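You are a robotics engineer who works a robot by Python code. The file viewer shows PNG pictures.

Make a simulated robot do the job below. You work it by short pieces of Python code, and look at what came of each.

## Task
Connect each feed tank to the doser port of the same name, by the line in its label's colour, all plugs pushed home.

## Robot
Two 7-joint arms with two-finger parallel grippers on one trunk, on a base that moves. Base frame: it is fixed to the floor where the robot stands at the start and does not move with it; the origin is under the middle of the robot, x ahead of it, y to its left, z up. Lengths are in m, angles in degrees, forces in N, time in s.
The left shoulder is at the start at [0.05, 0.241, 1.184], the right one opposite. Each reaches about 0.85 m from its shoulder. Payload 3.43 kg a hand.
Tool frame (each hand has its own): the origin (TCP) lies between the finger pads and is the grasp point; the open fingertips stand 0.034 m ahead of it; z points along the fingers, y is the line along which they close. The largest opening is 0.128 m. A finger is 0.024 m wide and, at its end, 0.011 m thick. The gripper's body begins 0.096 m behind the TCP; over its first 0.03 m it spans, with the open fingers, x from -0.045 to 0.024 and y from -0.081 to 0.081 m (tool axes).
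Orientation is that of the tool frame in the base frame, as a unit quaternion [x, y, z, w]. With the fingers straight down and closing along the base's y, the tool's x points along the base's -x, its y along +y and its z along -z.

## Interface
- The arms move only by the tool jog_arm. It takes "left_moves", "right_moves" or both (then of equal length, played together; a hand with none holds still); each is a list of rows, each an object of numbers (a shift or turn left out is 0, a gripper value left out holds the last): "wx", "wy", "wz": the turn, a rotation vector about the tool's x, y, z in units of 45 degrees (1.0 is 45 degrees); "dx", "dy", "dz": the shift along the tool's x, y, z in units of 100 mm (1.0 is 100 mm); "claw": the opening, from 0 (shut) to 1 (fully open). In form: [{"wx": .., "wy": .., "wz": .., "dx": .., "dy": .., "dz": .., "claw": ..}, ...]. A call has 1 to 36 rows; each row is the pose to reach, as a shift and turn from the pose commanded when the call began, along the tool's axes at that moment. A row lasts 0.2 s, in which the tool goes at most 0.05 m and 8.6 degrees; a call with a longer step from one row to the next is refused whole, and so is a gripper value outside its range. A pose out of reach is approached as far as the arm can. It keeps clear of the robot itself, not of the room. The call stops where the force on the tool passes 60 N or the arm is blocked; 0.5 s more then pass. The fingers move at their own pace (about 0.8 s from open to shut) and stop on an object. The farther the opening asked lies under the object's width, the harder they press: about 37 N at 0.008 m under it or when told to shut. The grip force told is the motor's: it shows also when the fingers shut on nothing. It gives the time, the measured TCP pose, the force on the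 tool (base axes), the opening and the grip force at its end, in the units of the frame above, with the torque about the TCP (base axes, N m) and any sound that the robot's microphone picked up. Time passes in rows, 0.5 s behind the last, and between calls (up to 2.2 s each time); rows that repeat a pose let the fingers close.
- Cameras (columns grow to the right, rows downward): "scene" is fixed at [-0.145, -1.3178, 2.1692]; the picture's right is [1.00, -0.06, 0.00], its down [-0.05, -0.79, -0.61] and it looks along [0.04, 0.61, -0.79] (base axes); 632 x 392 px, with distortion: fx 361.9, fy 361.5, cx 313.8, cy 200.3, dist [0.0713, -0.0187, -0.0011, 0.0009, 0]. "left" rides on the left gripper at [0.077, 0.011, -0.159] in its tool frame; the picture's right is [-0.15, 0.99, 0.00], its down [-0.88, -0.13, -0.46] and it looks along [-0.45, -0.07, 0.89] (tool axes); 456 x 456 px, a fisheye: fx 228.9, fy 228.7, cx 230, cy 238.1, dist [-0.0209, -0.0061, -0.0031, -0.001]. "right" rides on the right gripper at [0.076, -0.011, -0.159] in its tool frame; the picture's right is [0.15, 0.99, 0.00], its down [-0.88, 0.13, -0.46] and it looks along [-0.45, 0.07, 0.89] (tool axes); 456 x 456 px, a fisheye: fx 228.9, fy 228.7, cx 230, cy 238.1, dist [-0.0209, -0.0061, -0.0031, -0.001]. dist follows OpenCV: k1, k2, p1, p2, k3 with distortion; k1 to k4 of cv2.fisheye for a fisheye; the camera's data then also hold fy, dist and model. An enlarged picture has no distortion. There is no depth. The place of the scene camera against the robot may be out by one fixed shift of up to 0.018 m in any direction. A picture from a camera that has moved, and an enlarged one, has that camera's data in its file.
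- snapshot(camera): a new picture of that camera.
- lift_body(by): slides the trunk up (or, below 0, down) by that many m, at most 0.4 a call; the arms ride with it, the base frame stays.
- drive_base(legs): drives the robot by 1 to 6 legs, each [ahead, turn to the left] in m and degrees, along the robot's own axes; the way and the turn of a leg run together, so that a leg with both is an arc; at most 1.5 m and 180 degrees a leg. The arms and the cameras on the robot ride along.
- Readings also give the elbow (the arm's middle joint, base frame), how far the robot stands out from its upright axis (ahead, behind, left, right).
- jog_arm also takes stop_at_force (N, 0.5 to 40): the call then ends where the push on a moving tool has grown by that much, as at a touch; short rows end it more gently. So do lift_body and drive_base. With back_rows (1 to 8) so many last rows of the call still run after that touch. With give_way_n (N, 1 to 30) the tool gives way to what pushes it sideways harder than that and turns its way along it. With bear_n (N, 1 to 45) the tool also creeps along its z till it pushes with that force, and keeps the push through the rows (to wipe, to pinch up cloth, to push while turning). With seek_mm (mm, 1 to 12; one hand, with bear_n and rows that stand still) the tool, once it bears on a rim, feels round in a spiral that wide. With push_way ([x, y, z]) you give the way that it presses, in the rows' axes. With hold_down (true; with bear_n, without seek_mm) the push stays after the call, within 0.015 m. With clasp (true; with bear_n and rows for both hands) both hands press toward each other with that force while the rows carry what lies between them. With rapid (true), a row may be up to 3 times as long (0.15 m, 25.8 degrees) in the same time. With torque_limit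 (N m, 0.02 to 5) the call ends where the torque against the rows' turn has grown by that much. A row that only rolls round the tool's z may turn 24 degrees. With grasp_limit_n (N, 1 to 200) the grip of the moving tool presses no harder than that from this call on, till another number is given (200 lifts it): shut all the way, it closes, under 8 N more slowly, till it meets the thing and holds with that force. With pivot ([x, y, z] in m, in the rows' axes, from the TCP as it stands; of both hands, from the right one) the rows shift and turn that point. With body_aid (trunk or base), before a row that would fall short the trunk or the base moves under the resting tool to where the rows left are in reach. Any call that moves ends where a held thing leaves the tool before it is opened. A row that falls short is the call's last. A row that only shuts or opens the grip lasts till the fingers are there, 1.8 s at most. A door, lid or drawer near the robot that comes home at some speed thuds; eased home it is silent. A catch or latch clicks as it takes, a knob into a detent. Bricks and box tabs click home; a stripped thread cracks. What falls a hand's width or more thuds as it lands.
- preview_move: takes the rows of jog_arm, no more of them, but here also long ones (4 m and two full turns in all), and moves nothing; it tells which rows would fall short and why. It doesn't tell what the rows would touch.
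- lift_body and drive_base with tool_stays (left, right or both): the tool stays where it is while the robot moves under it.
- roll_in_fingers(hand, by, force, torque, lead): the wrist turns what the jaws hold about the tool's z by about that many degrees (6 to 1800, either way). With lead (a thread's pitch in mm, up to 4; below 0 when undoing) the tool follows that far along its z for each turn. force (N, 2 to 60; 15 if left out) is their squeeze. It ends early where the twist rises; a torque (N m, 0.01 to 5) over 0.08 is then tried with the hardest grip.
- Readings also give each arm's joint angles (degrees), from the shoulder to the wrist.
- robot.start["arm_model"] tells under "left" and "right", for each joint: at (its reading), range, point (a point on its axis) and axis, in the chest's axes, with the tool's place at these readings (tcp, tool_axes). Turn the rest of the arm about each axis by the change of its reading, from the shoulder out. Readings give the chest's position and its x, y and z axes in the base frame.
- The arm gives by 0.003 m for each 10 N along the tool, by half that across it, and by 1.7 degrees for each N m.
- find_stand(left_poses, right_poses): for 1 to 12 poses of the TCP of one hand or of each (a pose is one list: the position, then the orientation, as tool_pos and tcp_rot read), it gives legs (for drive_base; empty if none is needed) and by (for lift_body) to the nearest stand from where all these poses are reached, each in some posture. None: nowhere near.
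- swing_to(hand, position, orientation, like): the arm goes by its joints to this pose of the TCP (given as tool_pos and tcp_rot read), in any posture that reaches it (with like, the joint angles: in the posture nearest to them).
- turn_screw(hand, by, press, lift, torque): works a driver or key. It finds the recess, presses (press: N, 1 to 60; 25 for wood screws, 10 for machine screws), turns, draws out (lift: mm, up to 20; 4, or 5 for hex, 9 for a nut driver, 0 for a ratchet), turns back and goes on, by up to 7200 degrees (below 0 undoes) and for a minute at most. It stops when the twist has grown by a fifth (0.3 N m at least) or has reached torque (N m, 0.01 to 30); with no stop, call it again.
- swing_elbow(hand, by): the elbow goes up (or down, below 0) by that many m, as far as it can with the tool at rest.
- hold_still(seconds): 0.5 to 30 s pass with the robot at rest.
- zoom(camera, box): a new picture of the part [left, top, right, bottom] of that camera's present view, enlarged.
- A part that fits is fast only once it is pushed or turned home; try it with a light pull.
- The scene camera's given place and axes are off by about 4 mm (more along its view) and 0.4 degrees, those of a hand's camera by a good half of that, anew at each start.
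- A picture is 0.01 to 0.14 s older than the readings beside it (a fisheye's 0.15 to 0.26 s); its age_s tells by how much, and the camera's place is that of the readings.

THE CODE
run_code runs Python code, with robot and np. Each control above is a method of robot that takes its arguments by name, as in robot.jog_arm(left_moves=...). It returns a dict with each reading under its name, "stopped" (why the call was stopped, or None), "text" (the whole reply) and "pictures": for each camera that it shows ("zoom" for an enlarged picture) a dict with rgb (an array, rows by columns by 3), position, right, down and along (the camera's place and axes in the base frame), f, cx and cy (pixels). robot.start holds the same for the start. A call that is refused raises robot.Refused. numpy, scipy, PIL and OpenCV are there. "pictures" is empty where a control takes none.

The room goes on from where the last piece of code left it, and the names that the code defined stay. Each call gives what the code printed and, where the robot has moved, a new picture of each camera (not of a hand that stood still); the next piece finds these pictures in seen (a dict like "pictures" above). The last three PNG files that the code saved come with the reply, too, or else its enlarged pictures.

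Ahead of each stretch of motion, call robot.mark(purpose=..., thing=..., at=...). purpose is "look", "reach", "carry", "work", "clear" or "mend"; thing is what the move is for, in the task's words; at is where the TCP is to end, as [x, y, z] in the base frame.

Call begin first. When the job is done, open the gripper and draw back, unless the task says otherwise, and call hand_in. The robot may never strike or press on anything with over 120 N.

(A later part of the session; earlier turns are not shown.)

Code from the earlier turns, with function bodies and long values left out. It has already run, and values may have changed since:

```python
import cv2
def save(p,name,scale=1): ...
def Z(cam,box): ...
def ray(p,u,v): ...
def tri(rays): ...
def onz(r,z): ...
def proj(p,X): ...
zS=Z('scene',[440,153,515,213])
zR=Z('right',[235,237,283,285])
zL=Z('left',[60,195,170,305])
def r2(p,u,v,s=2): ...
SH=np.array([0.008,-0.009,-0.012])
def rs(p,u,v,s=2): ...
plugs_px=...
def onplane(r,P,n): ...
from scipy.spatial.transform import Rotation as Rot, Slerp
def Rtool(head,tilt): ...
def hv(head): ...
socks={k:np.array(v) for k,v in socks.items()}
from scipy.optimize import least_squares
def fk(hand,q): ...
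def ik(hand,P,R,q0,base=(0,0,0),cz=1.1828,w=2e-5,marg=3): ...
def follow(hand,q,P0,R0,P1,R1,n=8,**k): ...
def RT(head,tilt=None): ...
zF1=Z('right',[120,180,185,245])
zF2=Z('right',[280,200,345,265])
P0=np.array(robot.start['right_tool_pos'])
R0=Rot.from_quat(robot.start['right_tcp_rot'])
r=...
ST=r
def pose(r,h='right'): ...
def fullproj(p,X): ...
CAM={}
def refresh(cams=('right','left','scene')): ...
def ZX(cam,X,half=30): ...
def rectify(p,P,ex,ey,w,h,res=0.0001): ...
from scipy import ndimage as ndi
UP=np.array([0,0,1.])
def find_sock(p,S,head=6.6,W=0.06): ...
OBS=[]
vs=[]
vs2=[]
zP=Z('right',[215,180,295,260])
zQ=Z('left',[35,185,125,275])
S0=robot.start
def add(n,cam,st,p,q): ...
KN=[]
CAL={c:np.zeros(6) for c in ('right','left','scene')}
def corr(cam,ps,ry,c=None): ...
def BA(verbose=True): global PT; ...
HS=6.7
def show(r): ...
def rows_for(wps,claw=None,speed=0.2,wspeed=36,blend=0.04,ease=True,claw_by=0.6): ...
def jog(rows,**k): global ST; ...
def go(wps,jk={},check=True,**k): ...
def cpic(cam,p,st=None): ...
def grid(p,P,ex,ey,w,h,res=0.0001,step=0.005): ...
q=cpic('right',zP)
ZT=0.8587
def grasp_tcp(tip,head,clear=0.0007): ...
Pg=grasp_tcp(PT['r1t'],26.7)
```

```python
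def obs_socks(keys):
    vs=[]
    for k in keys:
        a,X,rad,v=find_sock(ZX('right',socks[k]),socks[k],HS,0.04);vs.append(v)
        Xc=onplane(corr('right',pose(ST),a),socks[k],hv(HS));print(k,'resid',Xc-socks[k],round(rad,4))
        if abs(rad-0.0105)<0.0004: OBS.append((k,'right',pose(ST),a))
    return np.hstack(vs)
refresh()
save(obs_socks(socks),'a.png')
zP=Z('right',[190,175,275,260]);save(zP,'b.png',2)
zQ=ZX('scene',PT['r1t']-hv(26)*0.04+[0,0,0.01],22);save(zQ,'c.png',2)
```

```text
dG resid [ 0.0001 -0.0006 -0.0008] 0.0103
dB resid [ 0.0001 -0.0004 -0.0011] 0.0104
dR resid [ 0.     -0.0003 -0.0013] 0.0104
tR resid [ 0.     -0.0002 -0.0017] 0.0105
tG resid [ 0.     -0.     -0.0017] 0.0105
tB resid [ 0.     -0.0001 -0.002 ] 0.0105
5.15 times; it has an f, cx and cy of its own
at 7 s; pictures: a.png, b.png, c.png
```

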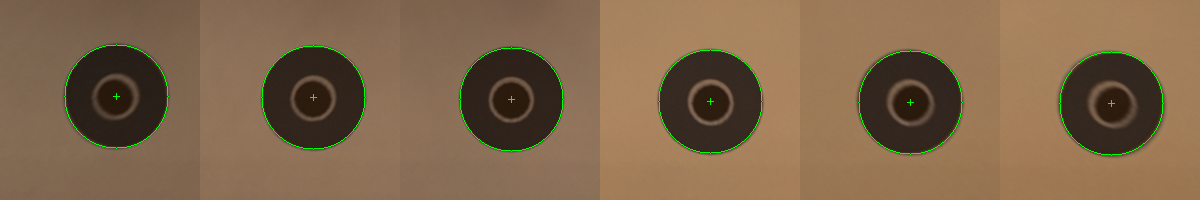

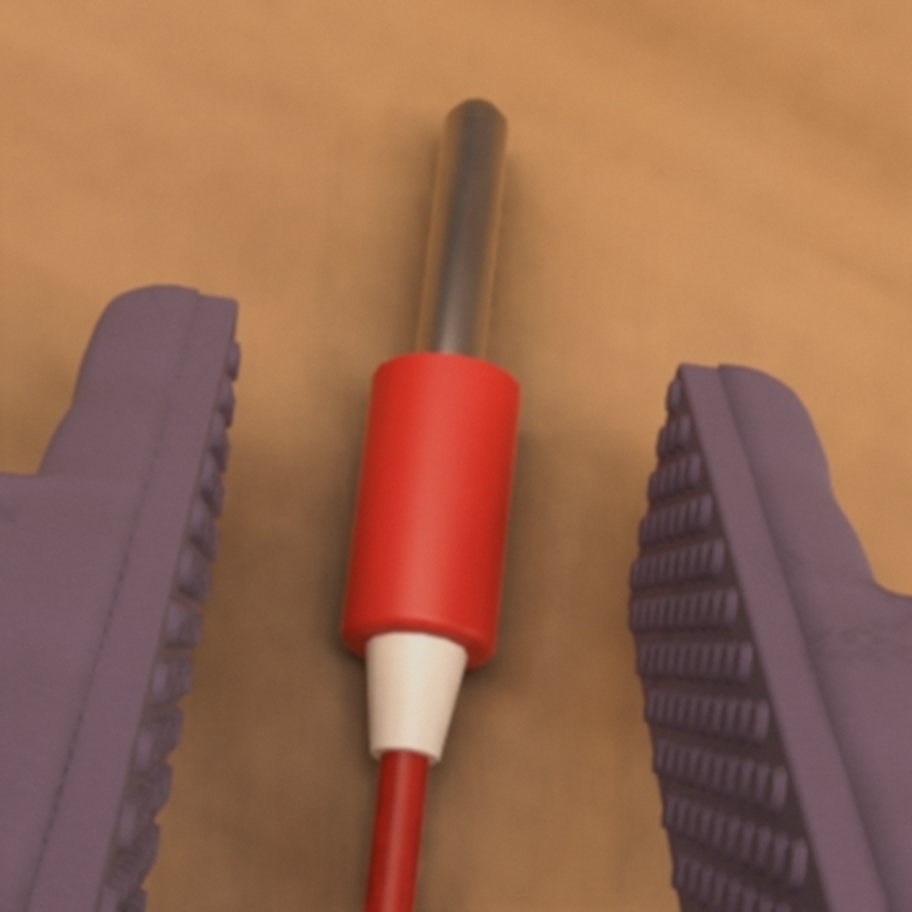

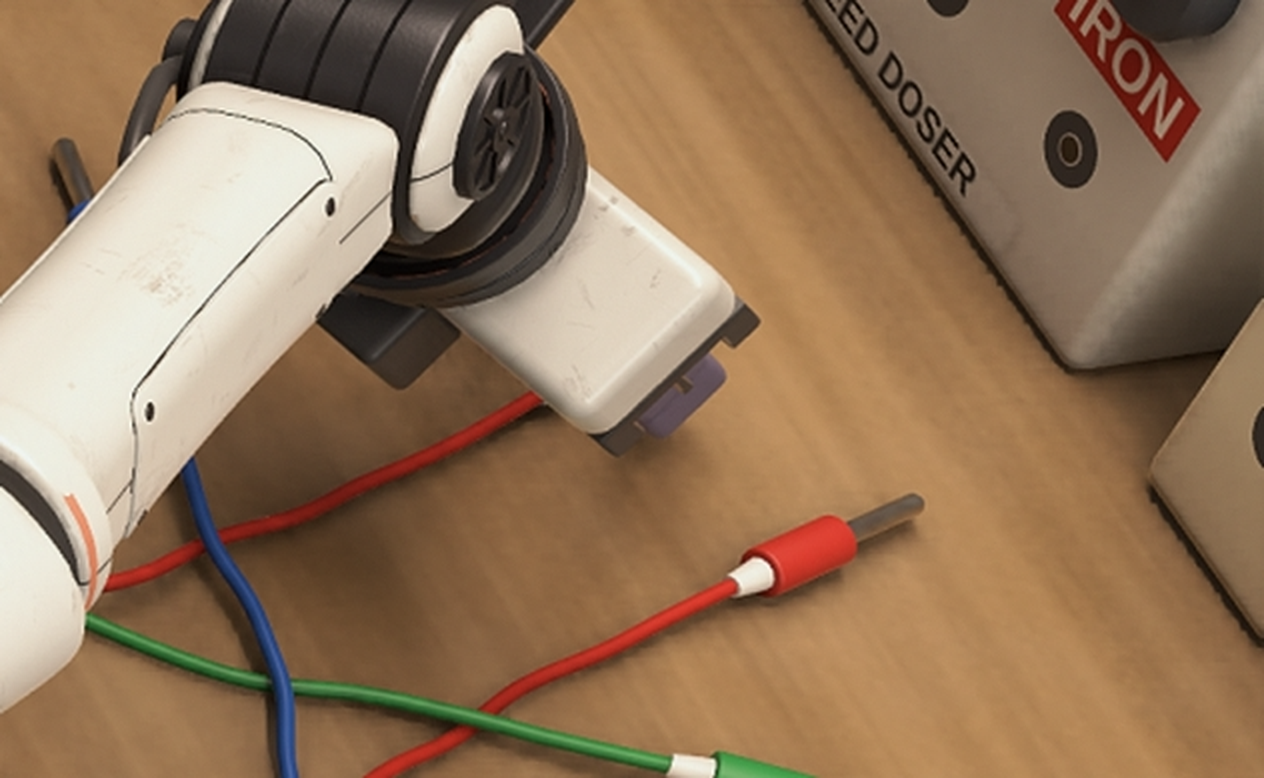

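```python
add('r1t','right',ST,zP,(479,100));add('r1b','right',ST,zP,(405,762))
P,R=pose(ST)
for y,q in [(-0.0188,(238,299)),(0.0188,(681,363))]: KN.append((P+R.apply([0.012,y,0.034]),'right',pose(ST),r2(zP,*q)))
BA()
for k in socks: socks[k]=PT[k].copy()
ZT=np.mean([PT[n][2] for n in ('r1t','r1b','r2t','r2b')])-0.007;print('ZT',ZT)
Pg=grasp_tcp(PT['r1t']-hv(26.7)*0.001,26.7);print(Pg)
go([(Pg+[0,0,0.001],RT(26.7)),(Pg-[0,0,0.003],None)],speed=0.007,ease=False,jk=dict(stop_at_force=3))
```

```text
{'right': array([-0.001 , -0.0011,  0.001 ,  0.0018,  0.0029, -0.0014]), 'left': array([ 0.0016,  0.0004, -0.    , -0.0007,  0.0015,  0.0037]), 'scene': array([ 0.0036, -0.0176,  0.0022, -0.0015,  0.0057, -0.0051])} rms 0.6041631357543643 max 2.4055250404609456
b1b [ 0.5871 -0.169   0.8655] [0.0007 0.0005 0.0012]
b1t [ 0.5938 -0.1025  0.8643] [0.0007 0.0006 0.0013]
b2b [ 0.6539 -0.174   0.8669] [0.0007 0.0005 0.0012]
b2t [ 0.6564 -0.1078  0.8636] [0.0007 0.0005 0.0012]
dB [ 0.8929 -0.1043  0.9067] [0.0009 0.0005 0.0009]
dG [ 0.8853 -0.0382  0.9067] [0.0009 0.0007 0.0009]
dR [ 0.9005 -0.1706  0.9067] [0.0008 0.0005 0.0009]
g1t [ 0.8033 -0.3655  0.862 ] [0.0009 0.0008 0.0012]
g2b [ 0.7126 -0.3997  0.8638] [0.001  0.0008 0.0013]
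g2t [ 0.7724 -0.4264  0.8637] [0.0009 0.0009 0.0012]
r1b [ 0.7543 -0.2112  0.8646] [0.0006 0.0004 0.0011]
r1t [ 0.8143 -0.1811  0.8642] [0.0007 0.0004 0.0012]
r2b [ 0.782  -0.2809  0.8641] [0.0007 0.0004 0.0012]
r2t [ 0.8432 -0.2553  0.8643] [0.0008 0.0005 0.0013]
tB [ 0.9286 -0.4173  0.9068] [0.0009 0.0007 0.0009]
tG [ 0.9206 -0.3471  0.9067] [0.0008 0.0006 0.0009]
tR [ 0.9125 -0.277   0.9068] [0.0008 0.0005 0.0009]
ZT 0.8572858968874589
[ 0.7557 -0.2106  0.8905]
preview: every row is in reach
t 9.1 stop: stopped in row 7 (right hand): the force on the tool changed by as much as was asked; the commanded pose now lies on the row's line, as far along as the tool got P [ 0.7558 -0.2089  0.893 ] head 26.5 tilt 45.3 roll 0.2 F [-0.6, -0.3, -0.4] M [0.02, 0.0, 0.0] w 0.0362 0.1 q [43.5, 64.0, -55.8, 106.4, -128.6, 44.4, 25.7] el [0.3802, -0.4794, 1.0815]
    right joints allow a turn about the tool's z of: [210.0, -250.0]
    stopped in row 7 (right hand): the force on the tool changed by as much as was asked; the commanded pose now lies on the row's line, as far along as the tool got
at 9 s; pictures: scene, right
```

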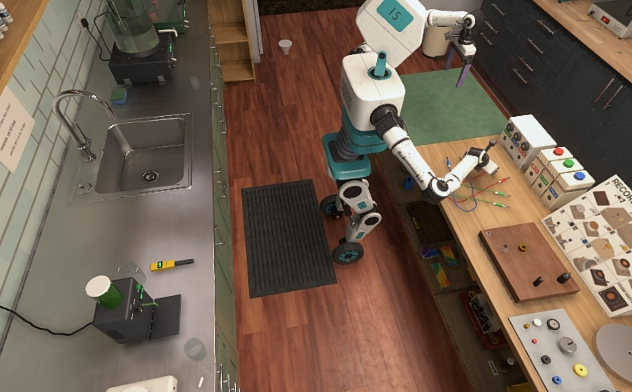

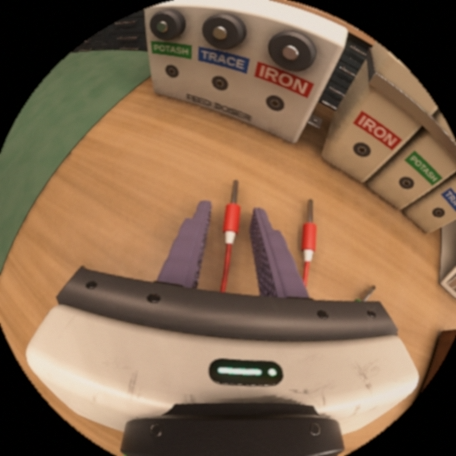

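```python
refresh(('right',))
save(obs_socks(socks),'a.png')
zP=Z('right',[190,175,275,260]);save(zP,'b.png',2)
# tool-frame helpers: f forward, l left, u up for nominal tilt
fT=np.array([1,0,1])/2**.5;uT=np.array([1,0,-1])/2**.5;lT=np.array([0,-1.,0])
def toolview(z=None,u=-0.026,w=0.06,h=0.10,fc=0.04):
    z=z or robot.zoom(camera='right',box=[190,165,280,255])['pictures']['zoom'];P,R=pose(ST)
    return grid(cpic('right',z),P+R.apply(fT*fc+uT*u),-R.apply(lT),-R.apply(fT),w,h)
save(toolview(zP),'c.png')
print(ST['right_tcp_rot'],ST['chest position'])
P,R=pose(ST);print(R.inv().apply(zP['position']-P),[R.inv().apply(zP[a]) for a in ('right','down','along')])
print(R0.inv().apply(zR['position']-P0),[R0.inv().apply(zR[a]) for a in ('right','down','along')])
```

```text
dG resid [ 0.     -0.0002  0.0014] 0.0105
dB resid [ 0.     -0.0004  0.0015] 0.0106
dR resid [ 0.     -0.0004  0.0016] 0.0106
tR resid [ 0.     -0.0002  0.0019] 0.0106
tG resid [ 0.     -0.0002  0.0021] 0.0106
tB resid [ 0.     -0.0001  0.0023] 0.0106
5.15 times; it has an f, cx and cy of its own
[0.898, 0.212, 0.375, -0.087] [0.1533, 0.01, 1.1846]
[ 0.0746 -0.0107 -0.1597] [array([ 0.1477,  0.9891, -0.0006]), array([-0.8802,  0.1312, -0.4561]), array([-0.451 ,  0.0679,  0.89  ])]
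[ 0.0771 -0.0103 -0.159 ] [array([ 0.1433,  0.9897, -0.0001]), array([-0.88  ,  0.1273, -0.4576]), array([-0.4529,  0.0656,  0.8891])]
at 9 s; pictures: a.png, b.png, c.png
```

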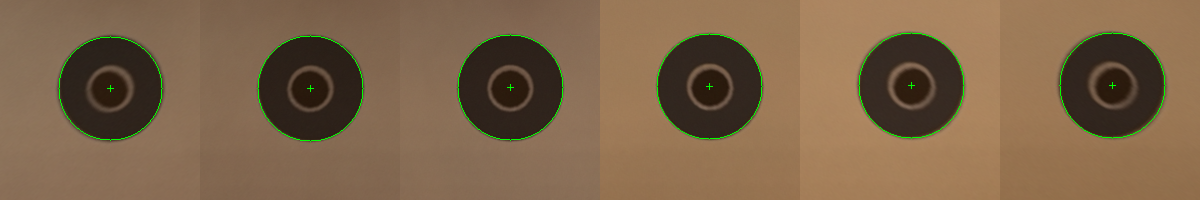

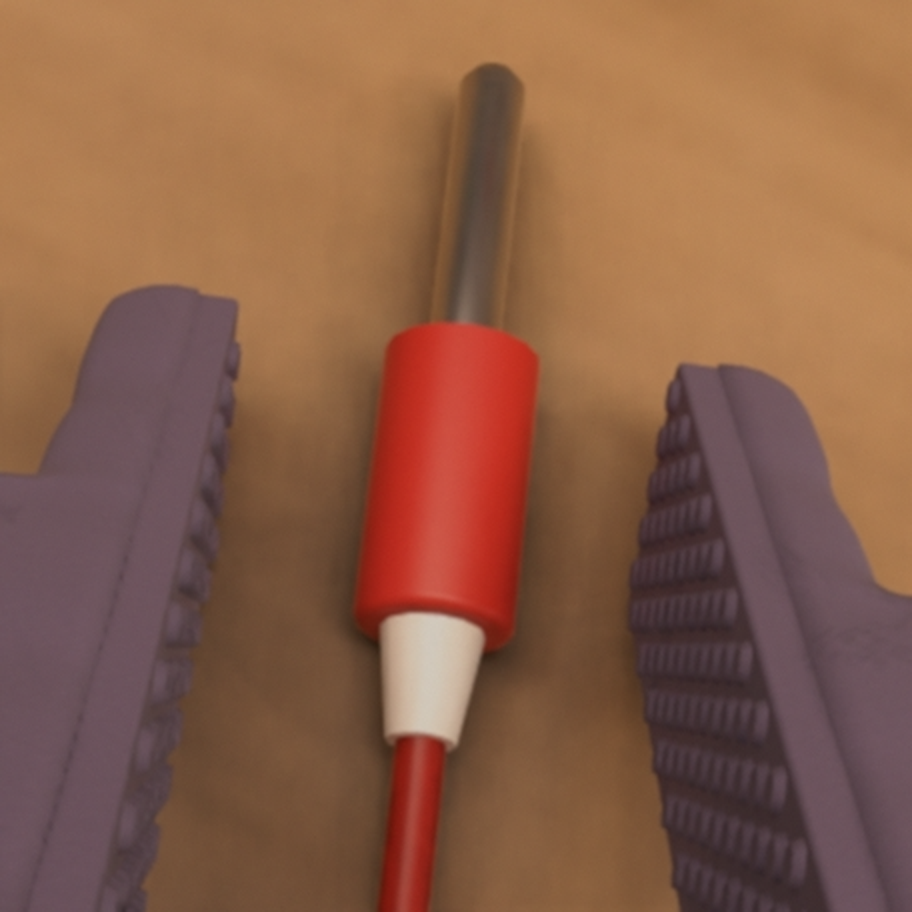

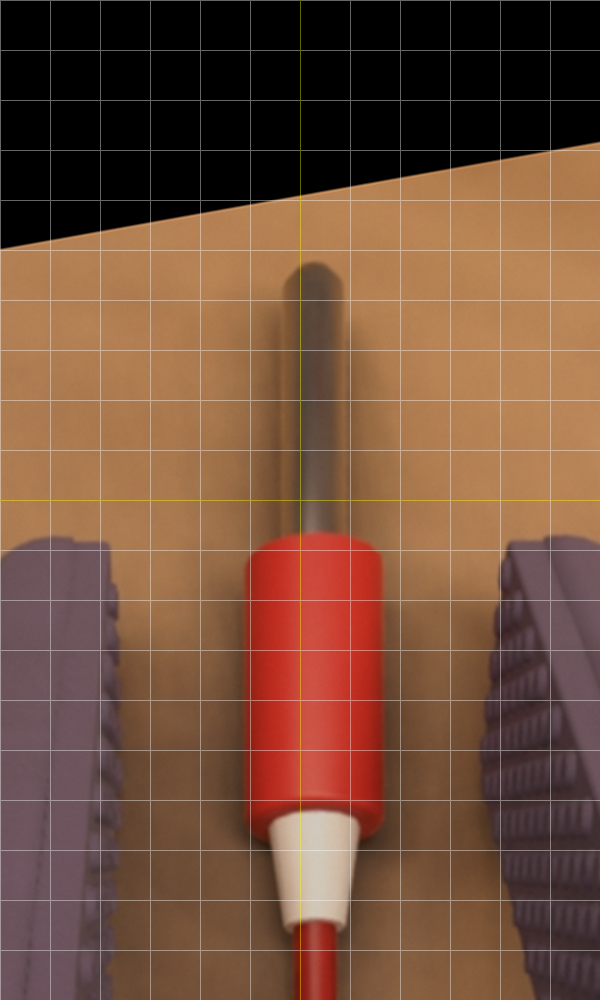

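```python
# re-fit with a pose of its own for each right-camera view
def camR(p): return Rot.from_matrix(np.c_[p['right'],p['down'],p['along']])
ro=[o for o in OBS if o[1]=='right'];keys=[]
for o in ro:
    if tuple(o[3][0]) not in keys: keys.append(tuple(o[3][0]))
Rc3=camR(zP)
d_c=[Rc3.inv().apply(r2(zP,*q)[1]) for q in [(238,299),(681,363)]]
Rc2=Rot.align_vectors([KN[-2][3][1],KN[-1][3][1]],d_c)[0]
Rc1=camR(dict(right=[0.5356,-0.838,0.1042],down=[-0.7872,-0.5402,-0.2974],along=[0.3055,0.0772,-0.9491]))
VIEWS=[]
for key,Rc in zip(keys,[camR(zR),Rc1,Rc2,Rc3]):
    oo=[o for o in ro if tuple(o[3][0])==key]
    VIEWS.append(dict(tp=oo[0][2],cp=(np.array(key),Rc),obs={o[0]:Rc.inv().apply(o[3][1]) for o in oo}))
VIEWS[3]['obs']['r1t']=Rc3.inv().apply(r2(zP,494,64)[1]);VIEWS[3]['obs']['r1b']=Rc3.inv().apply(r2(zP,420,747)[1])
FK=[(R0.inv().apply(k[0]-P0),camR(zR).inv().apply(k[3][1])) for k in KN[:4]]+[(np.array([0.012,y,0.034]),d) for y,d in zip((-0.0188,0.0188),d_c)]
for v in VIEWS: print(v['tp'][1].inv().apply(v['cp'][0]-v['tp'][0]),(v['tp'][1].inv()*v['cp'][1]).as_rotvec(degrees=True))
def perp(X,o,d): return (X-o)-d*((X-o)@d)
def BA2(verbose=True):
    global PT,TCp,TCr,NOMp,NOMr
    NOMp=np.array([0.0762,-0.011,-0.159]);NOMr=Rot.concatenate([v['tp'][1].inv()*v['cp'][1] for v in VIEWS]).mean()
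    nm=sorted(PT);ix={n:i for i,n in enumerate(nm)};nv=len(VIEWS)
    x0=np.r_[np.zeros(18+6*nv),np.concatenate([PT[n] for n in nm])];ci=dict(left=6,scene=12)
    oth=[o for o in OBS if o[1]!='right' and o[0] in ix]
    def f(x):
        Pn=x[18+6*nv:].reshape(-1,3);out=[x[:18]/np.r_[[.0015]*3,[.0025]*3,[.0018]*3,[.004]*3,[.01]*3,[.005]*3]]
        tp=NOMp+x[:3];tr=Rot.from_rotvec(x[3:6])*NOMr
        for X,d in FK: out.append(perp(X,tp,tr.apply(d))/0.0003)
        for i,v in enumerate(VIEWS):
            e=x[18+6*i:24+6*i];P=v['tp'][0]+e[:3];R=Rot.from_rotvec(e[3:])*v['tp'][1]
            out+= [e[:3]/0.0005,e[3:]/0.0025,(P+R.apply(NOMp)-v['cp'][0])/0.0006,(R*NOMr*v['cp'][1].inv()).as_rotvec()/0.0025]
            o=P+R.apply(tp);M=(R*tr).as_matrix();v['fit']=(P,R)
            for n,d in v['obs'].items(): out.append(perp(Pn[ix[n]],o,M@d)/(0.0001 if n in socks else 0.0003))
        for n,cam,ps,ry in oth: out.append(perp(Pn[ix[n]],*corr(cam,ps,ry,x[ci[cam]:ci[cam]+6]))/(0.0002 if n in socks and cam=='scene' else 0.0006 if cam=='scene' else 0.001))
        zs=np.array([Pn[ix[n]][2] for n in socks]);out.append((zs-zs.mean())/0.0001)
        zs=np.array([(Pn[ix[n+'t']][2]+2*Pn[ix[n+'b']][2])/3 for n in ('r1','r2','g2','b1')]);out.append((zs-zs.mean())/0.0003)
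        return np.concatenate(out)
    s=least_squares(f,x0,x_scale=0.001,max_nfev=8);f(s.x)
    for c,i in ci.items(): CAL[c]=s.x[i:i+6]
    TCp=NOMp+s.x[:3];TCr=Rot.from_rotvec(s.x[3:6])*NOMr
    PT={n:s.x[18+6*nv:].reshape(-1,3)[i] for n,i in ix.items()}
    for k in socks: socks[k]=PT[k].copy()
    print(s.x[:18],'rms',np.sqrt((s.fun**2).mean()),'max',np.abs(s.fun).max())
    if verbose:
        for n in nm: print(n,PT[n])
        for i,v in enumerate(VIEWS): print(v['fit'][0],s.x[18+6*i:24+6*i])
BA2()
P,R=VIEWS[-1]['fit'];B=np.c_[fT,lT,uT]
for n in ('r1t','r1b'): print(n,'f,l,u',R.inv().apply(PT[n]-P)@B)
def flu(f=0,l=0,u=0,**k):
    v=(fT*f+lT*l+uT*u)*10;return dict(dx=float(v[0]),dy=float(v[1]),dz=float(v[2]),**k)
jog([flu(-0.001,-0.0013,0,claw=0.2),flu(-0.001,-0.0013,0,claw=0),flu(-0.001,-0.0013,0,claw=0)])
def tpic(z):
    q=dict(z);q['position']=TCp;M=TCr.as_matrix();q['right'],q['down'],q['along']=M.T;return q
def toolview(u=-0.026,w=0.06,h=0.10,fc=0.04):
    z=robot.zoom(camera='right',box=[185,150,285,255])['pictures']['zoom']
    return grid(tpic(z),fT*fc+uT*u,-lT,-fT,w,h)
tv0=toolview();save(tv0,'a.png')
```

```text
[ 0.0765 -0.0126 -0.16  ] [  5.0434 -21.5903 -74.1469]
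[ 0.0771 -0.0103 -0.159 ] [  16.5679  -15.1172 -122.1351]
[ 0.0764 -0.0112 -0.1604] [-22.2793 -19.3821  79.9896]
[ 0.0746 -0.0107 -0.1597] [-22.3878 -19.2453  79.8755]
[-0.0034 -0.035   0.0244 -0.2052 -0.0324 -0.0192  0.0158 -0.1288  0.033  -0.0178 -0.0997  0.0471  0.7305  1.013  -1.0042 -0.0161 -0.0285  0.1134] rms 70.52185976521366 max 509.1080908456432
b1b [ 0.5922 -0.2029  1.0695]
b1t [ 0.6086 -0.1716  1.0016]
b2b [ 0.65   -0.1563  1.0394]
b2t [ 0.6305 -0.1392  1.0012]
dB [ 0.6583 -0.2023  1.0682]
dG [ 0.6582 -0.2024  1.0683]
dR [ 0.6588 -0.2021  1.0677]
g1t [ 0.6542 -0.2181  1.0711]
g2b [ 0.6085 -0.2527  1.0667]
g2t [ 0.6503 -0.2264  1.0599]
r1b [ 0.6632 -0.2011  1.0569]
r1t [ 0.6721 -0.1998  1.0519]
r2b [ 0.6644 -0.201   1.0545]
r2t [ 0.6673 -0.2016  1.058 ]
tB [ 0.6608 -0.204   1.0658]
tG [ 0.6608 -0.2032  1.0661]
tR [ 0.6604 -0.2025  1.0665]
[ 0.7492 -0.2034  0.94  ] [ 0.0416  0.0266 -0.0594 -0.5297 -0.1011  1.2156]
[ 0.3703 -0.2926  1.302 ] [ 0.0324 -0.0098  0.0216  0.672  -0.1281 -1.2728]
[ 0.7246 -0.2191  0.9207] [-0.0305 -0.0081  0.0224  0.0266 -0.0298  0.0109]
[ 0.7254 -0.2185  0.9209] [-0.0304 -0.0096  0.0279  0.0305 -0.0255  0.0117]
r1t f,l,u [-0.0334  0.0427  0.132 ]
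r1b f,l,u [-0.0417  0.0456  0.1373]
t 9.9 stop: None P [ 0.755  -0.2115  0.8918] head 26.5 tilt 45.3 roll 0.2 F [0.5, -0.4, 0.8] M [0.01, 0.04, -0.02] w 0.0117 37.1 q [43.4, 64.3, -55.8, 106.4, -128.3, 44.1, 25.4] el [0.3785, -0.4778, 1.0844]
    right joints allow a turn about the tool's z of: [210.0, -250.0]
at 10 s; pictures: scene, right, a.png
```

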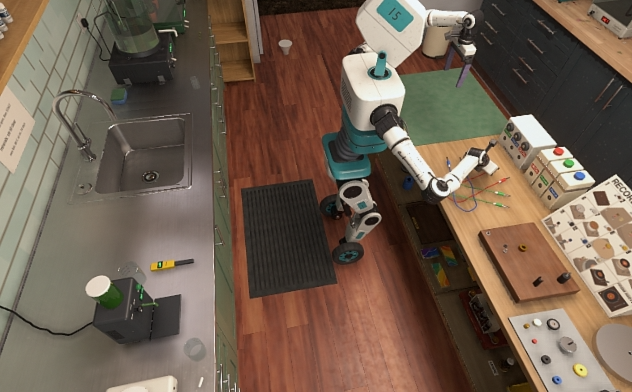

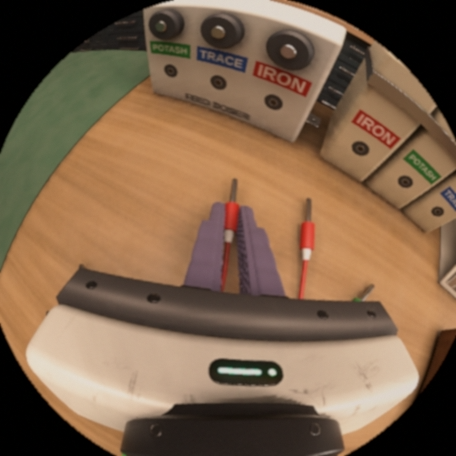

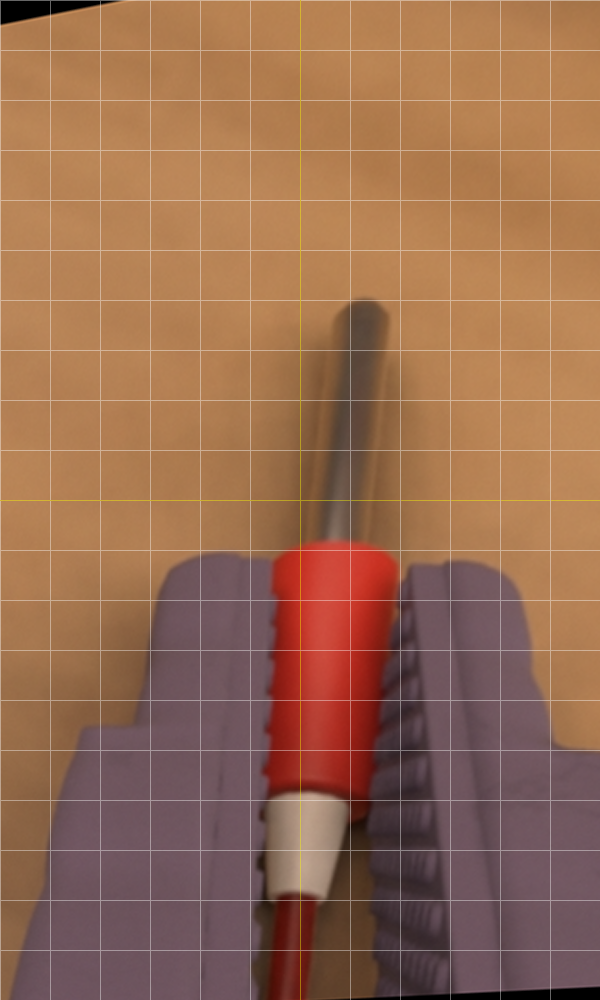

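```python
v3=VIEWS[3];v2=VIEWS[2];VIEWS=[]
for key,Rc in zip([keys[1],keys[0]],[camR(zR),Rc1]):
    oo=[o for o in ro if tuple(o[3][0])==key]
    VIEWS.append(dict(tp=oo[0][2],cp=(np.array(key),Rc),obs={o[0]:Rc.inv().apply(o[3][1]) for o in oo}))
VIEWS+=[v2,v3]
BA(False)
for v in VIEWS: print(v['tp'][1].inv().apply(v['cp'][0]-v['tp'][0]),(v['tp'][1].inv()*v['cp'][1]).as_rotvec(degrees=True))
BA2(False)
def newview(keys,name='b.png'):
    refresh(('right',));Rc=camR(CAM['right']);v=dict(tp=pose(ST),cp=(CAM['right']['position'],Rc),obs={});vs=[]
    for k in keys:
        try: a,X,rad,im=find_sock(ZX('right',socks[k]),socks[k],HS,0.04)
        except Exception as e: print(k,'fail',e);continue
        vs.append(im)
        if abs(rad-0.0105)<0.0004 and np.linalg.norm(X-socks[k])<0.007: v['obs'][k]=Rc.inv().apply(a[1])
        else: print(k,'rejected',rad,X-socks[k])
    save(np.hstack(vs),name);return v
VIEWS.append(newview(socks));BA2()
P,R=VIEWS[-2]['fit']
for n in ('r1t','r1b'): print(n,'f,l,u',R.inv().apply(PT[n]-P)@B)
tv0=toolview();save(tv0,'a.png')
```

```text
[ 0.0771 -0.0103 -0.159 ] [-22.4202 -19.4022  80.1066]
[ 0.0765 -0.0126 -0.16  ] [-22.5962 -19.272   79.927 ]
[ 0.0764 -0.0112 -0.1604] [-22.2793 -19.3821  79.9896]
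[ 0.0746 -0.0107 -0.1597] [-22.3878 -19.2453  79.8755]
[-0.0006 -0.001   0.0012  0.0016  0.0016 -0.0008  0.0012  0.0002 -0.0006 -0.0005  0.0014  0.0042 -0.0018 -0.0069 -0.0032 -0.0047  0.0005 -0.0073] rms 0.4770717840811085 max 2.9897007192222538
[-0.0006 -0.001   0.0012  0.0016  0.0014 -0.0007  0.0012  0.0001 -0.0007 -0.0005  0.0015  0.0043 -0.0016 -0.0058 -0.004  -0.0048  0.0003 -0.0074] rms 0.4744598965448803 max 3.2690591733385914
b1b [ 0.5873 -0.1694  0.8663]
b1t [ 0.5941 -0.1031  0.8649]
b2b [ 0.654  -0.1743  0.8676]
b2t [ 0.6568 -0.1083  0.8642]
dB [ 0.8917 -0.1056  0.9088]
dG [ 0.8841 -0.0401  0.9089]
dR [ 0.8993 -0.1712  0.9088]
g1t [ 0.8027 -0.3647  0.864 ]
g2b [ 0.7119 -0.3989  0.8659]
g2t [ 0.7719 -0.4253  0.8658]
r1b [ 0.7545 -0.2114  0.8661]
r1t [ 0.8147 -0.1812  0.8652]
r2b [ 0.7817 -0.2806  0.8659]
r2t [ 0.843  -0.2551  0.8657]
tB [ 0.9275 -0.416   0.9088]
tG [ 0.9195 -0.3463  0.9088]
tR [ 0.9114 -0.2767  0.9088]
[ 0.3375 -0.2827  1.2804] [-0.0004  0.0001 -0.     -0.0008 -0.0003 -0.0018]
[ 0.7074 -0.2295  0.9998] [-0.0002  0.0005  0.0004 -0.0017 -0.001  -0.0009]
[ 0.7547 -0.2107  0.8999] [-0.0004  0.0003  0.0016  0.0007 -0.0035  0.0014]
[ 0.755  -0.2096  0.892 ] [-0.0008 -0.0007 -0.001   0.0002  0.0006  0.0009]
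[ 0.7549 -0.2116  0.8919] [-0.0001 -0.0001  0.0001 -0.0004 -0.      0.0007]
r1t f,l,u [ 0.0659 -0.0012 -0.0271]
r1b f,l,u [-0.0014 -0.0013 -0.0258]
at 10 s; pictures: b.png, a.png
```

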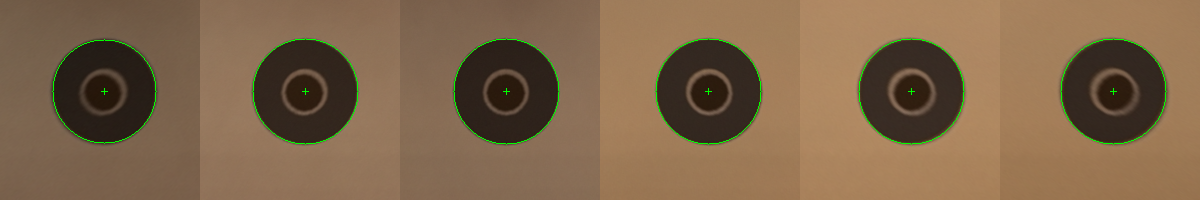

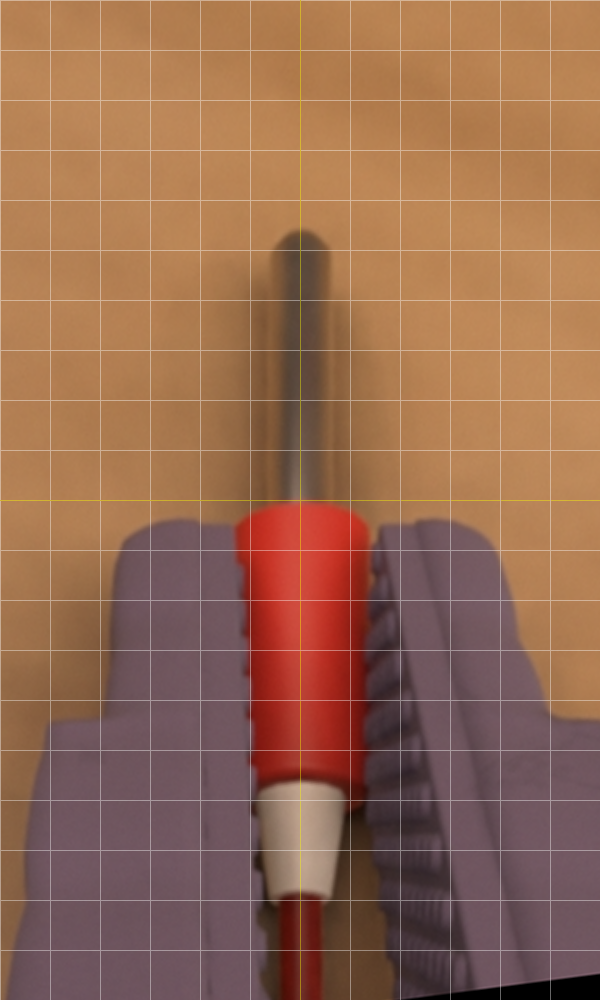

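```python
HS=6.6;ZT=0.859
def tcp_for(sock,depth,tip,R): return socks[sock]+hv(HS)*depth-R.apply(B@np.array(tip))
TIP=[0.0667,0,-0.0263]
Rs=RT(HS,45.3);Pp=tcp_for('dR',-0.006,TIP,Rs);P,R=pose(ST)
robot.mark(purpose='carry',thing='red line plug to the IRON doser port',at=Pp.tolist())
go([(P+[0.004,0.002,0.03],None),(Pp-hv(HS)*0.025,Rs),(Pp,None)],speed=0.12)
def fitview(v):
    def f(e):
        P=v['tp'][0]+e[:3];R=Rot.from_rotvec(e[3:])*v['tp'][1]
        out=[e[:3]/0.0006,e[3:]/0.002,(P+R.apply(NOMp)-v['cp'][0])/0.0006,(R*NOMr*v['cp'][1].inv()).as_rotvec()/0.002]
        o=P+R.apply(TCp);M=(R*TCr).as_matrix()
        for n,d in v['obs'].items(): out.append(perp(PT[n],o,M@d)/0.0001)
        return np.concatenate(out)
    s=least_squares(f,np.zeros(6),x_scale=0.001);e=s.x
    print('view fit',e,'max res',np.abs(s.fun[12:]).max().round(2),list(v['obs']))
    v['fit']=(v['tp'][0]+e[:3],Rot.from_rotvec(e[3:])*v['tp'][1]);return v['fit']
def rel(sock,v):
    P,R=v['fit'];s=R.inv().apply(socks[sock]-P)@B;a=R.inv().apply(hv(HS))@B
    print('socket in tool f,l,u',s,'axis',a,'P',P);return s,a
v=newview(socks);fitview(v);rel('dR',v)
save(np.hstack([tv0,toolview()]),'a.png')
save(ZX('scene',socks['dR']+[-0.02,0,0.01],18),'c.png',2)
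```

```text
preview: every row is in reach
t 11.8 stop: None P [ 0.8284 -0.1802  0.9364] head 6.5 tilt 45.2 roll -0.1 F [0.1, 0.0, -0.6] M [0.03, 0.02, 0.0] w 0.012 37.1 q [53.6, 45.2, -54.1, 96.4, -145.0, 66.3, 45.5] el [0.4473, -0.4071, 1.057]
    right joints allow a turn about the tool's z of: [150.0, -260.0]
view fit [-0.0013  0.0012 -0.0008  0.0012 -0.0005  0.001 ] max res 0.86 ['dG', 'dB', 'dR', 'tR', 'tG', 'tB']
socket in tool f,l,u [ 0.0724 -0.0006 -0.0271] axis [ 1.      0.0005 -0.0046] P [ 0.8271 -0.179   0.9356]
at 12 s; pictures: scene, right, b.png, a.png, c.png
```

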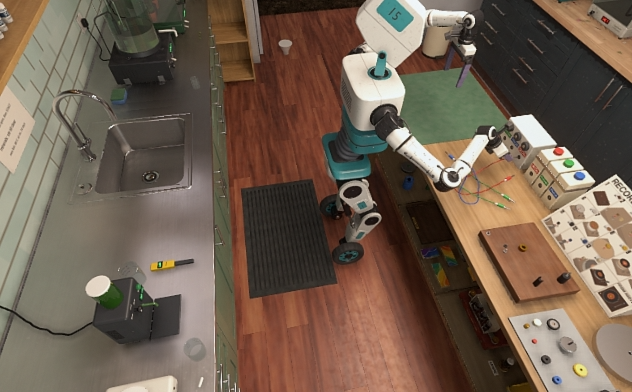

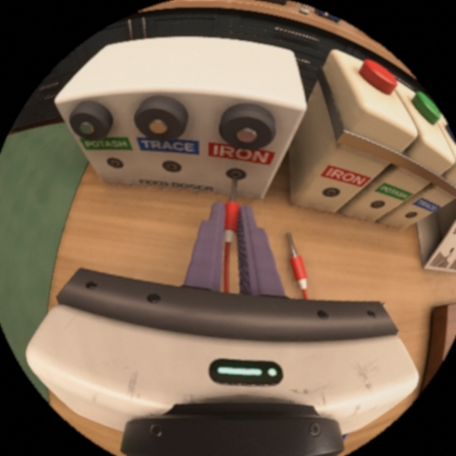

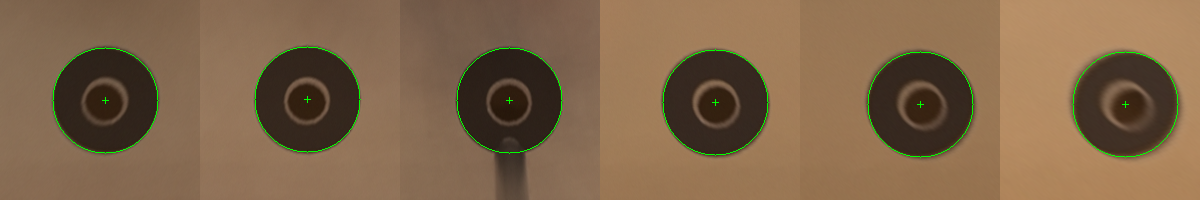

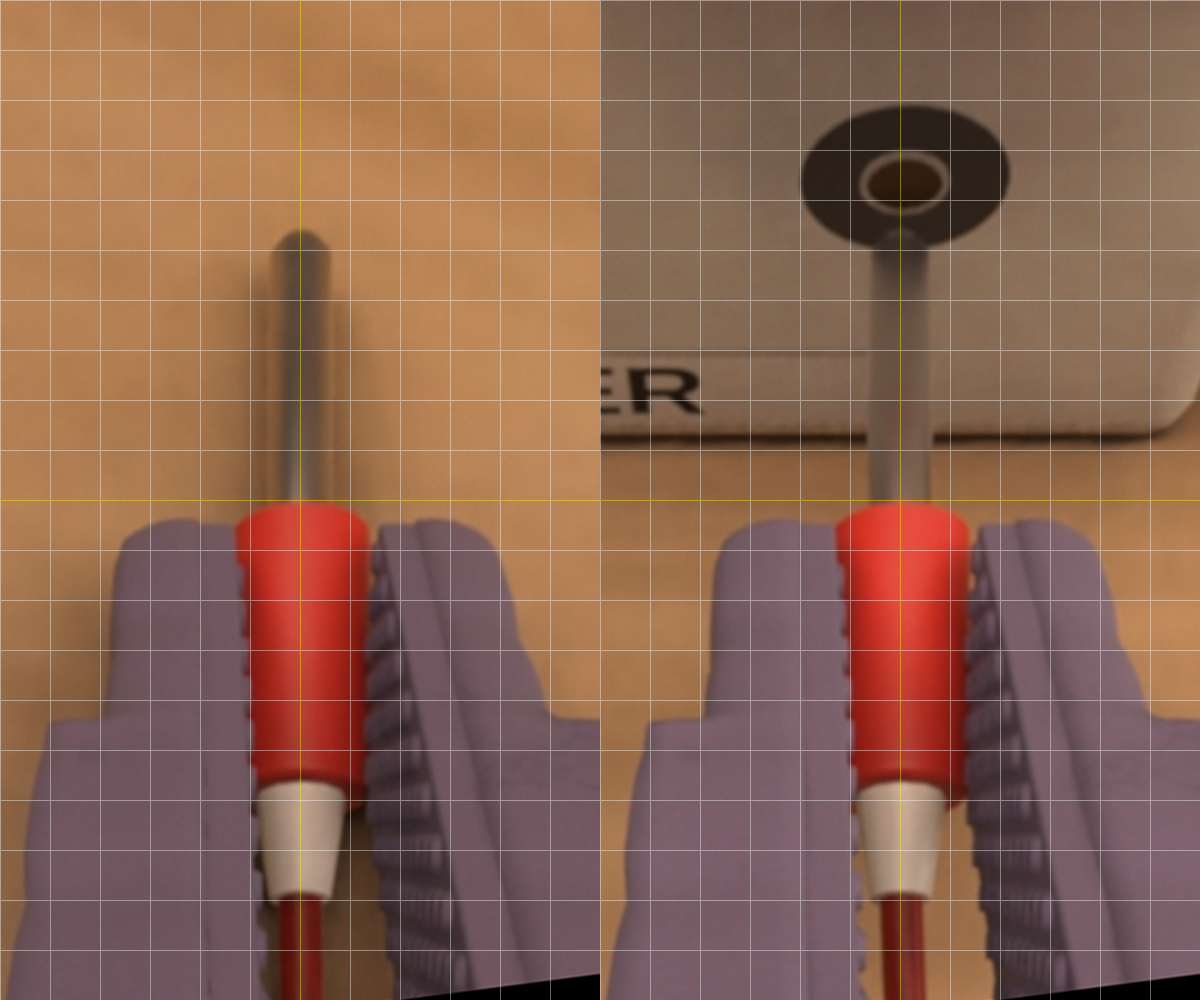

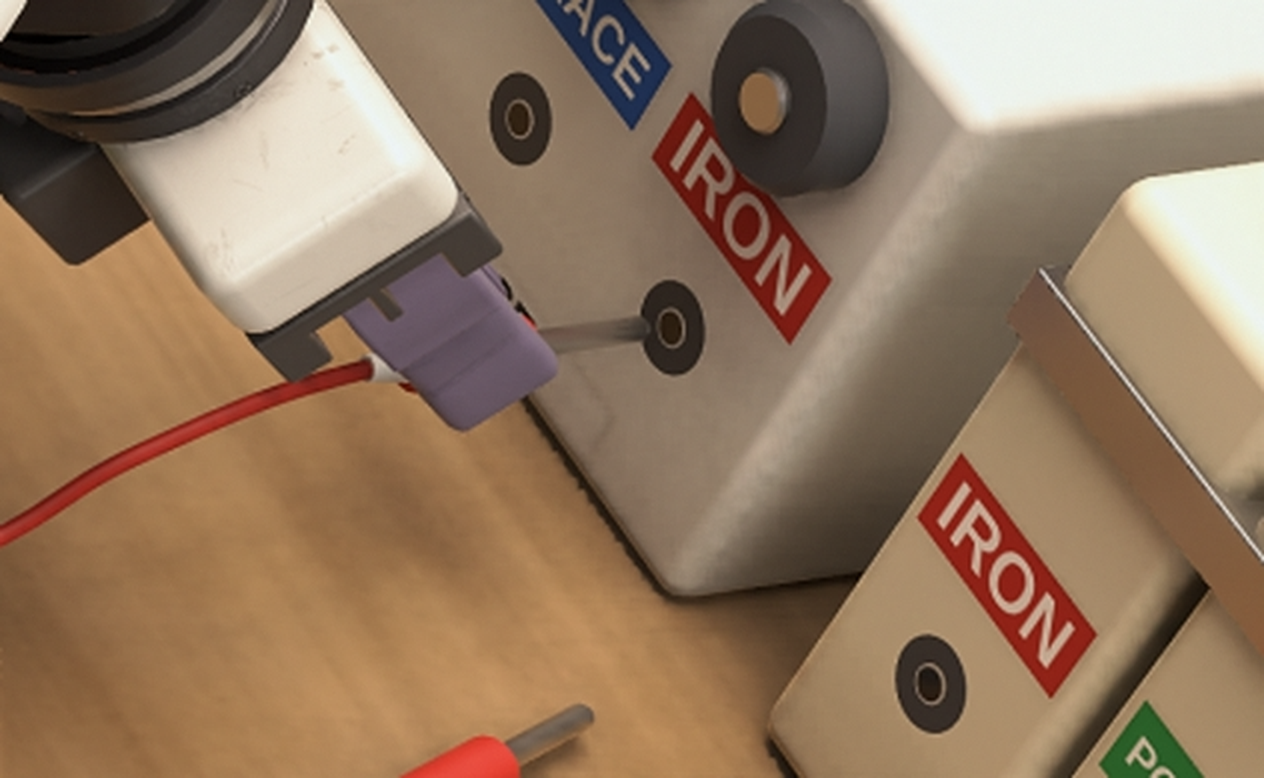

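```python
VIEWS.append(v)
robot.mark(purpose='work',thing='push the red plug home in the IRON doser port',at=tcp_for('dR',0.029,TIP,Rs).tolist())
rows=[flu(f,-0.0006,-0.0006-0.0046*f) for f in np.arange(0.003,0.0401,0.003)]
jog(rows,stop_at_force=16)
v=newview(['dG','dB','tR','tG']);fitview(v);rel('dR',v)
save(np.hstack([tv0,toolview()]),'a.png')
save(ZX('scene',socks['dR']+[-0.02,0,0.01],18),'c.png',2)
```

```text
t 15.1 stop: None P [ 0.8617 -0.177   0.9344] head 6.6 tilt 44.8 roll -0.1 F [-10.3, -1.7, 0.4] M [-0.05, 0.21, 0.0] w 0.012 37.0 q [56.9, 40.3, -54.5, 86.2, -143.4, 64.2, 40.6] el [0.4664, -0.3848, 1.0591]
    right joints allow a turn about the tool's z of: [160.0, -260.0]
view fit [-0.0004  0.0012  0.     -0.0004  0.0011  0.0001] max res 0.9 ['dG', 'dB', 'tR', 'tG']
socket in tool f,l,u [ 0.0384  0.0001 -0.0254] axis [ 1.     -0.0006  0.0053] P [ 0.8613 -0.1758  0.9344]
at 15 s; pictures: scene, right, b.png, a.png, c.png
```

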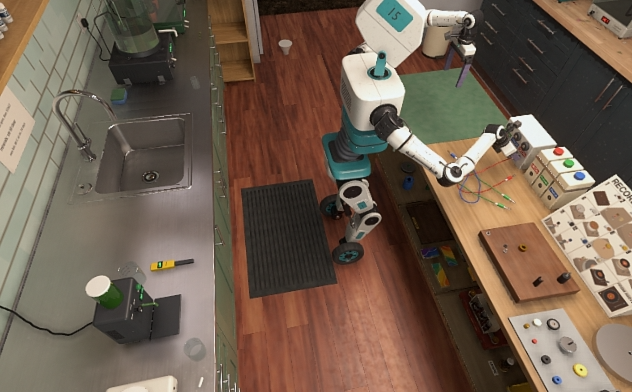

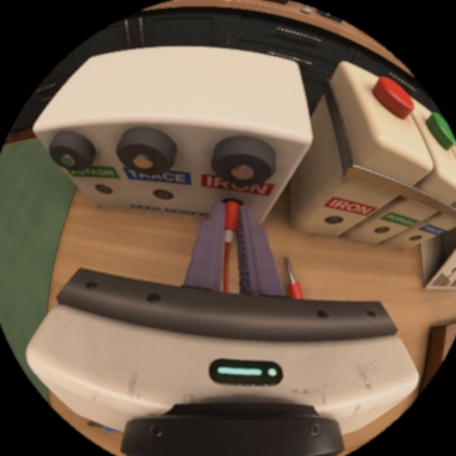

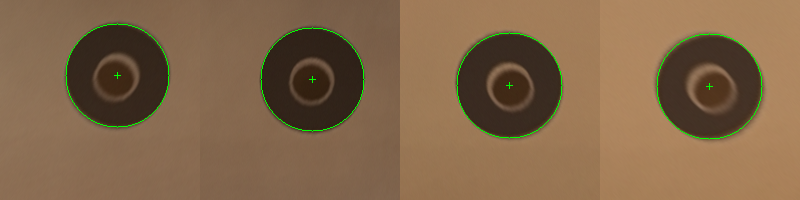

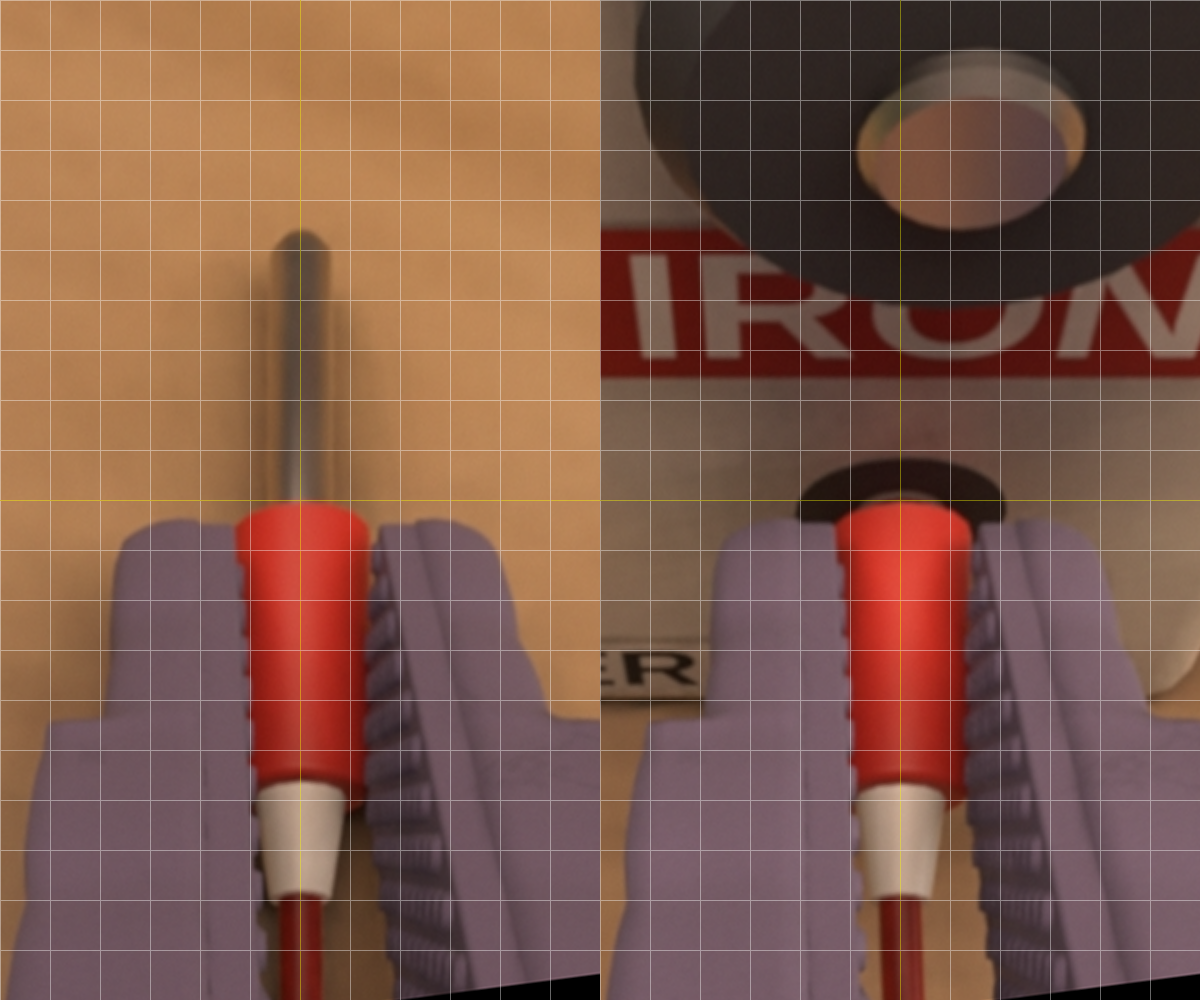

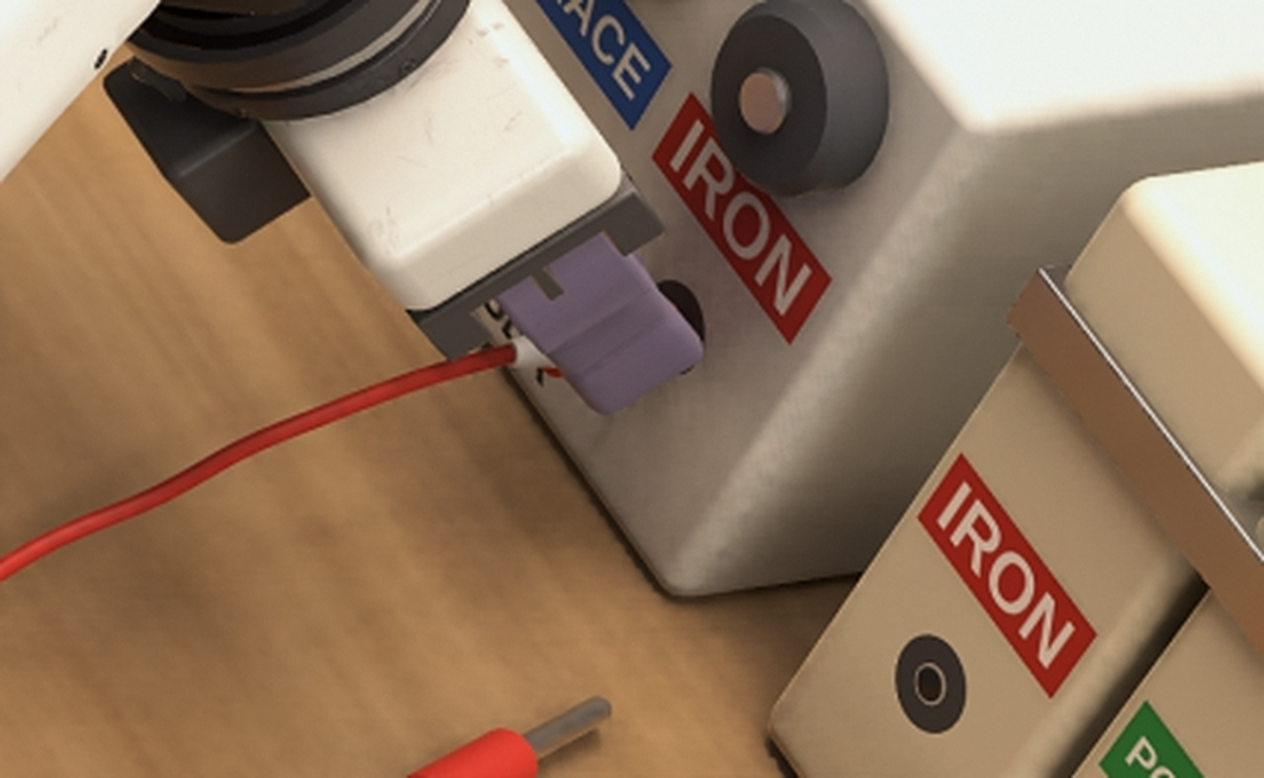

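```python
jog([flu(f,-0.0001,-0.1*f) for f in (0.0015,0.003,0.0045,0.0045,0.0045)],stop_at_force=16)
v=newview(['dG','dB','tR','tG']);fitview(v);rel('dR',v)
save(np.hstack([tv0,toolview()]),'a.png')
```

```text
t 16.4 stop: None P [ 0.8643 -0.1755  0.9346] head 6.5 tilt 44.5 roll -0.1 F [-15.8, -2.8, 2.8] M [-0.05, 0.3, -0.02] w 0.012 36.8 q [57.4, 39.7, -54.6, 85.0, -143.0, 64.1, 40.0] el [0.4719, -0.3808, 1.0606]
    right joints allow a turn about the tool's z of: [160.0, -260.0]
    heard: snap
view fit [-0.0006  0.     -0.0001  0.0007  0.      0.0023] max res 0.44 ['dG', 'dB', 'tR', 'tG']
socket in tool f,l,u [ 0.036   0.0001 -0.0253] axis [ 1.     -0.0001  0.0086] P [ 0.8637 -0.1755  0.9345]
at 16 s; pictures: scene, b.png, a.png
```

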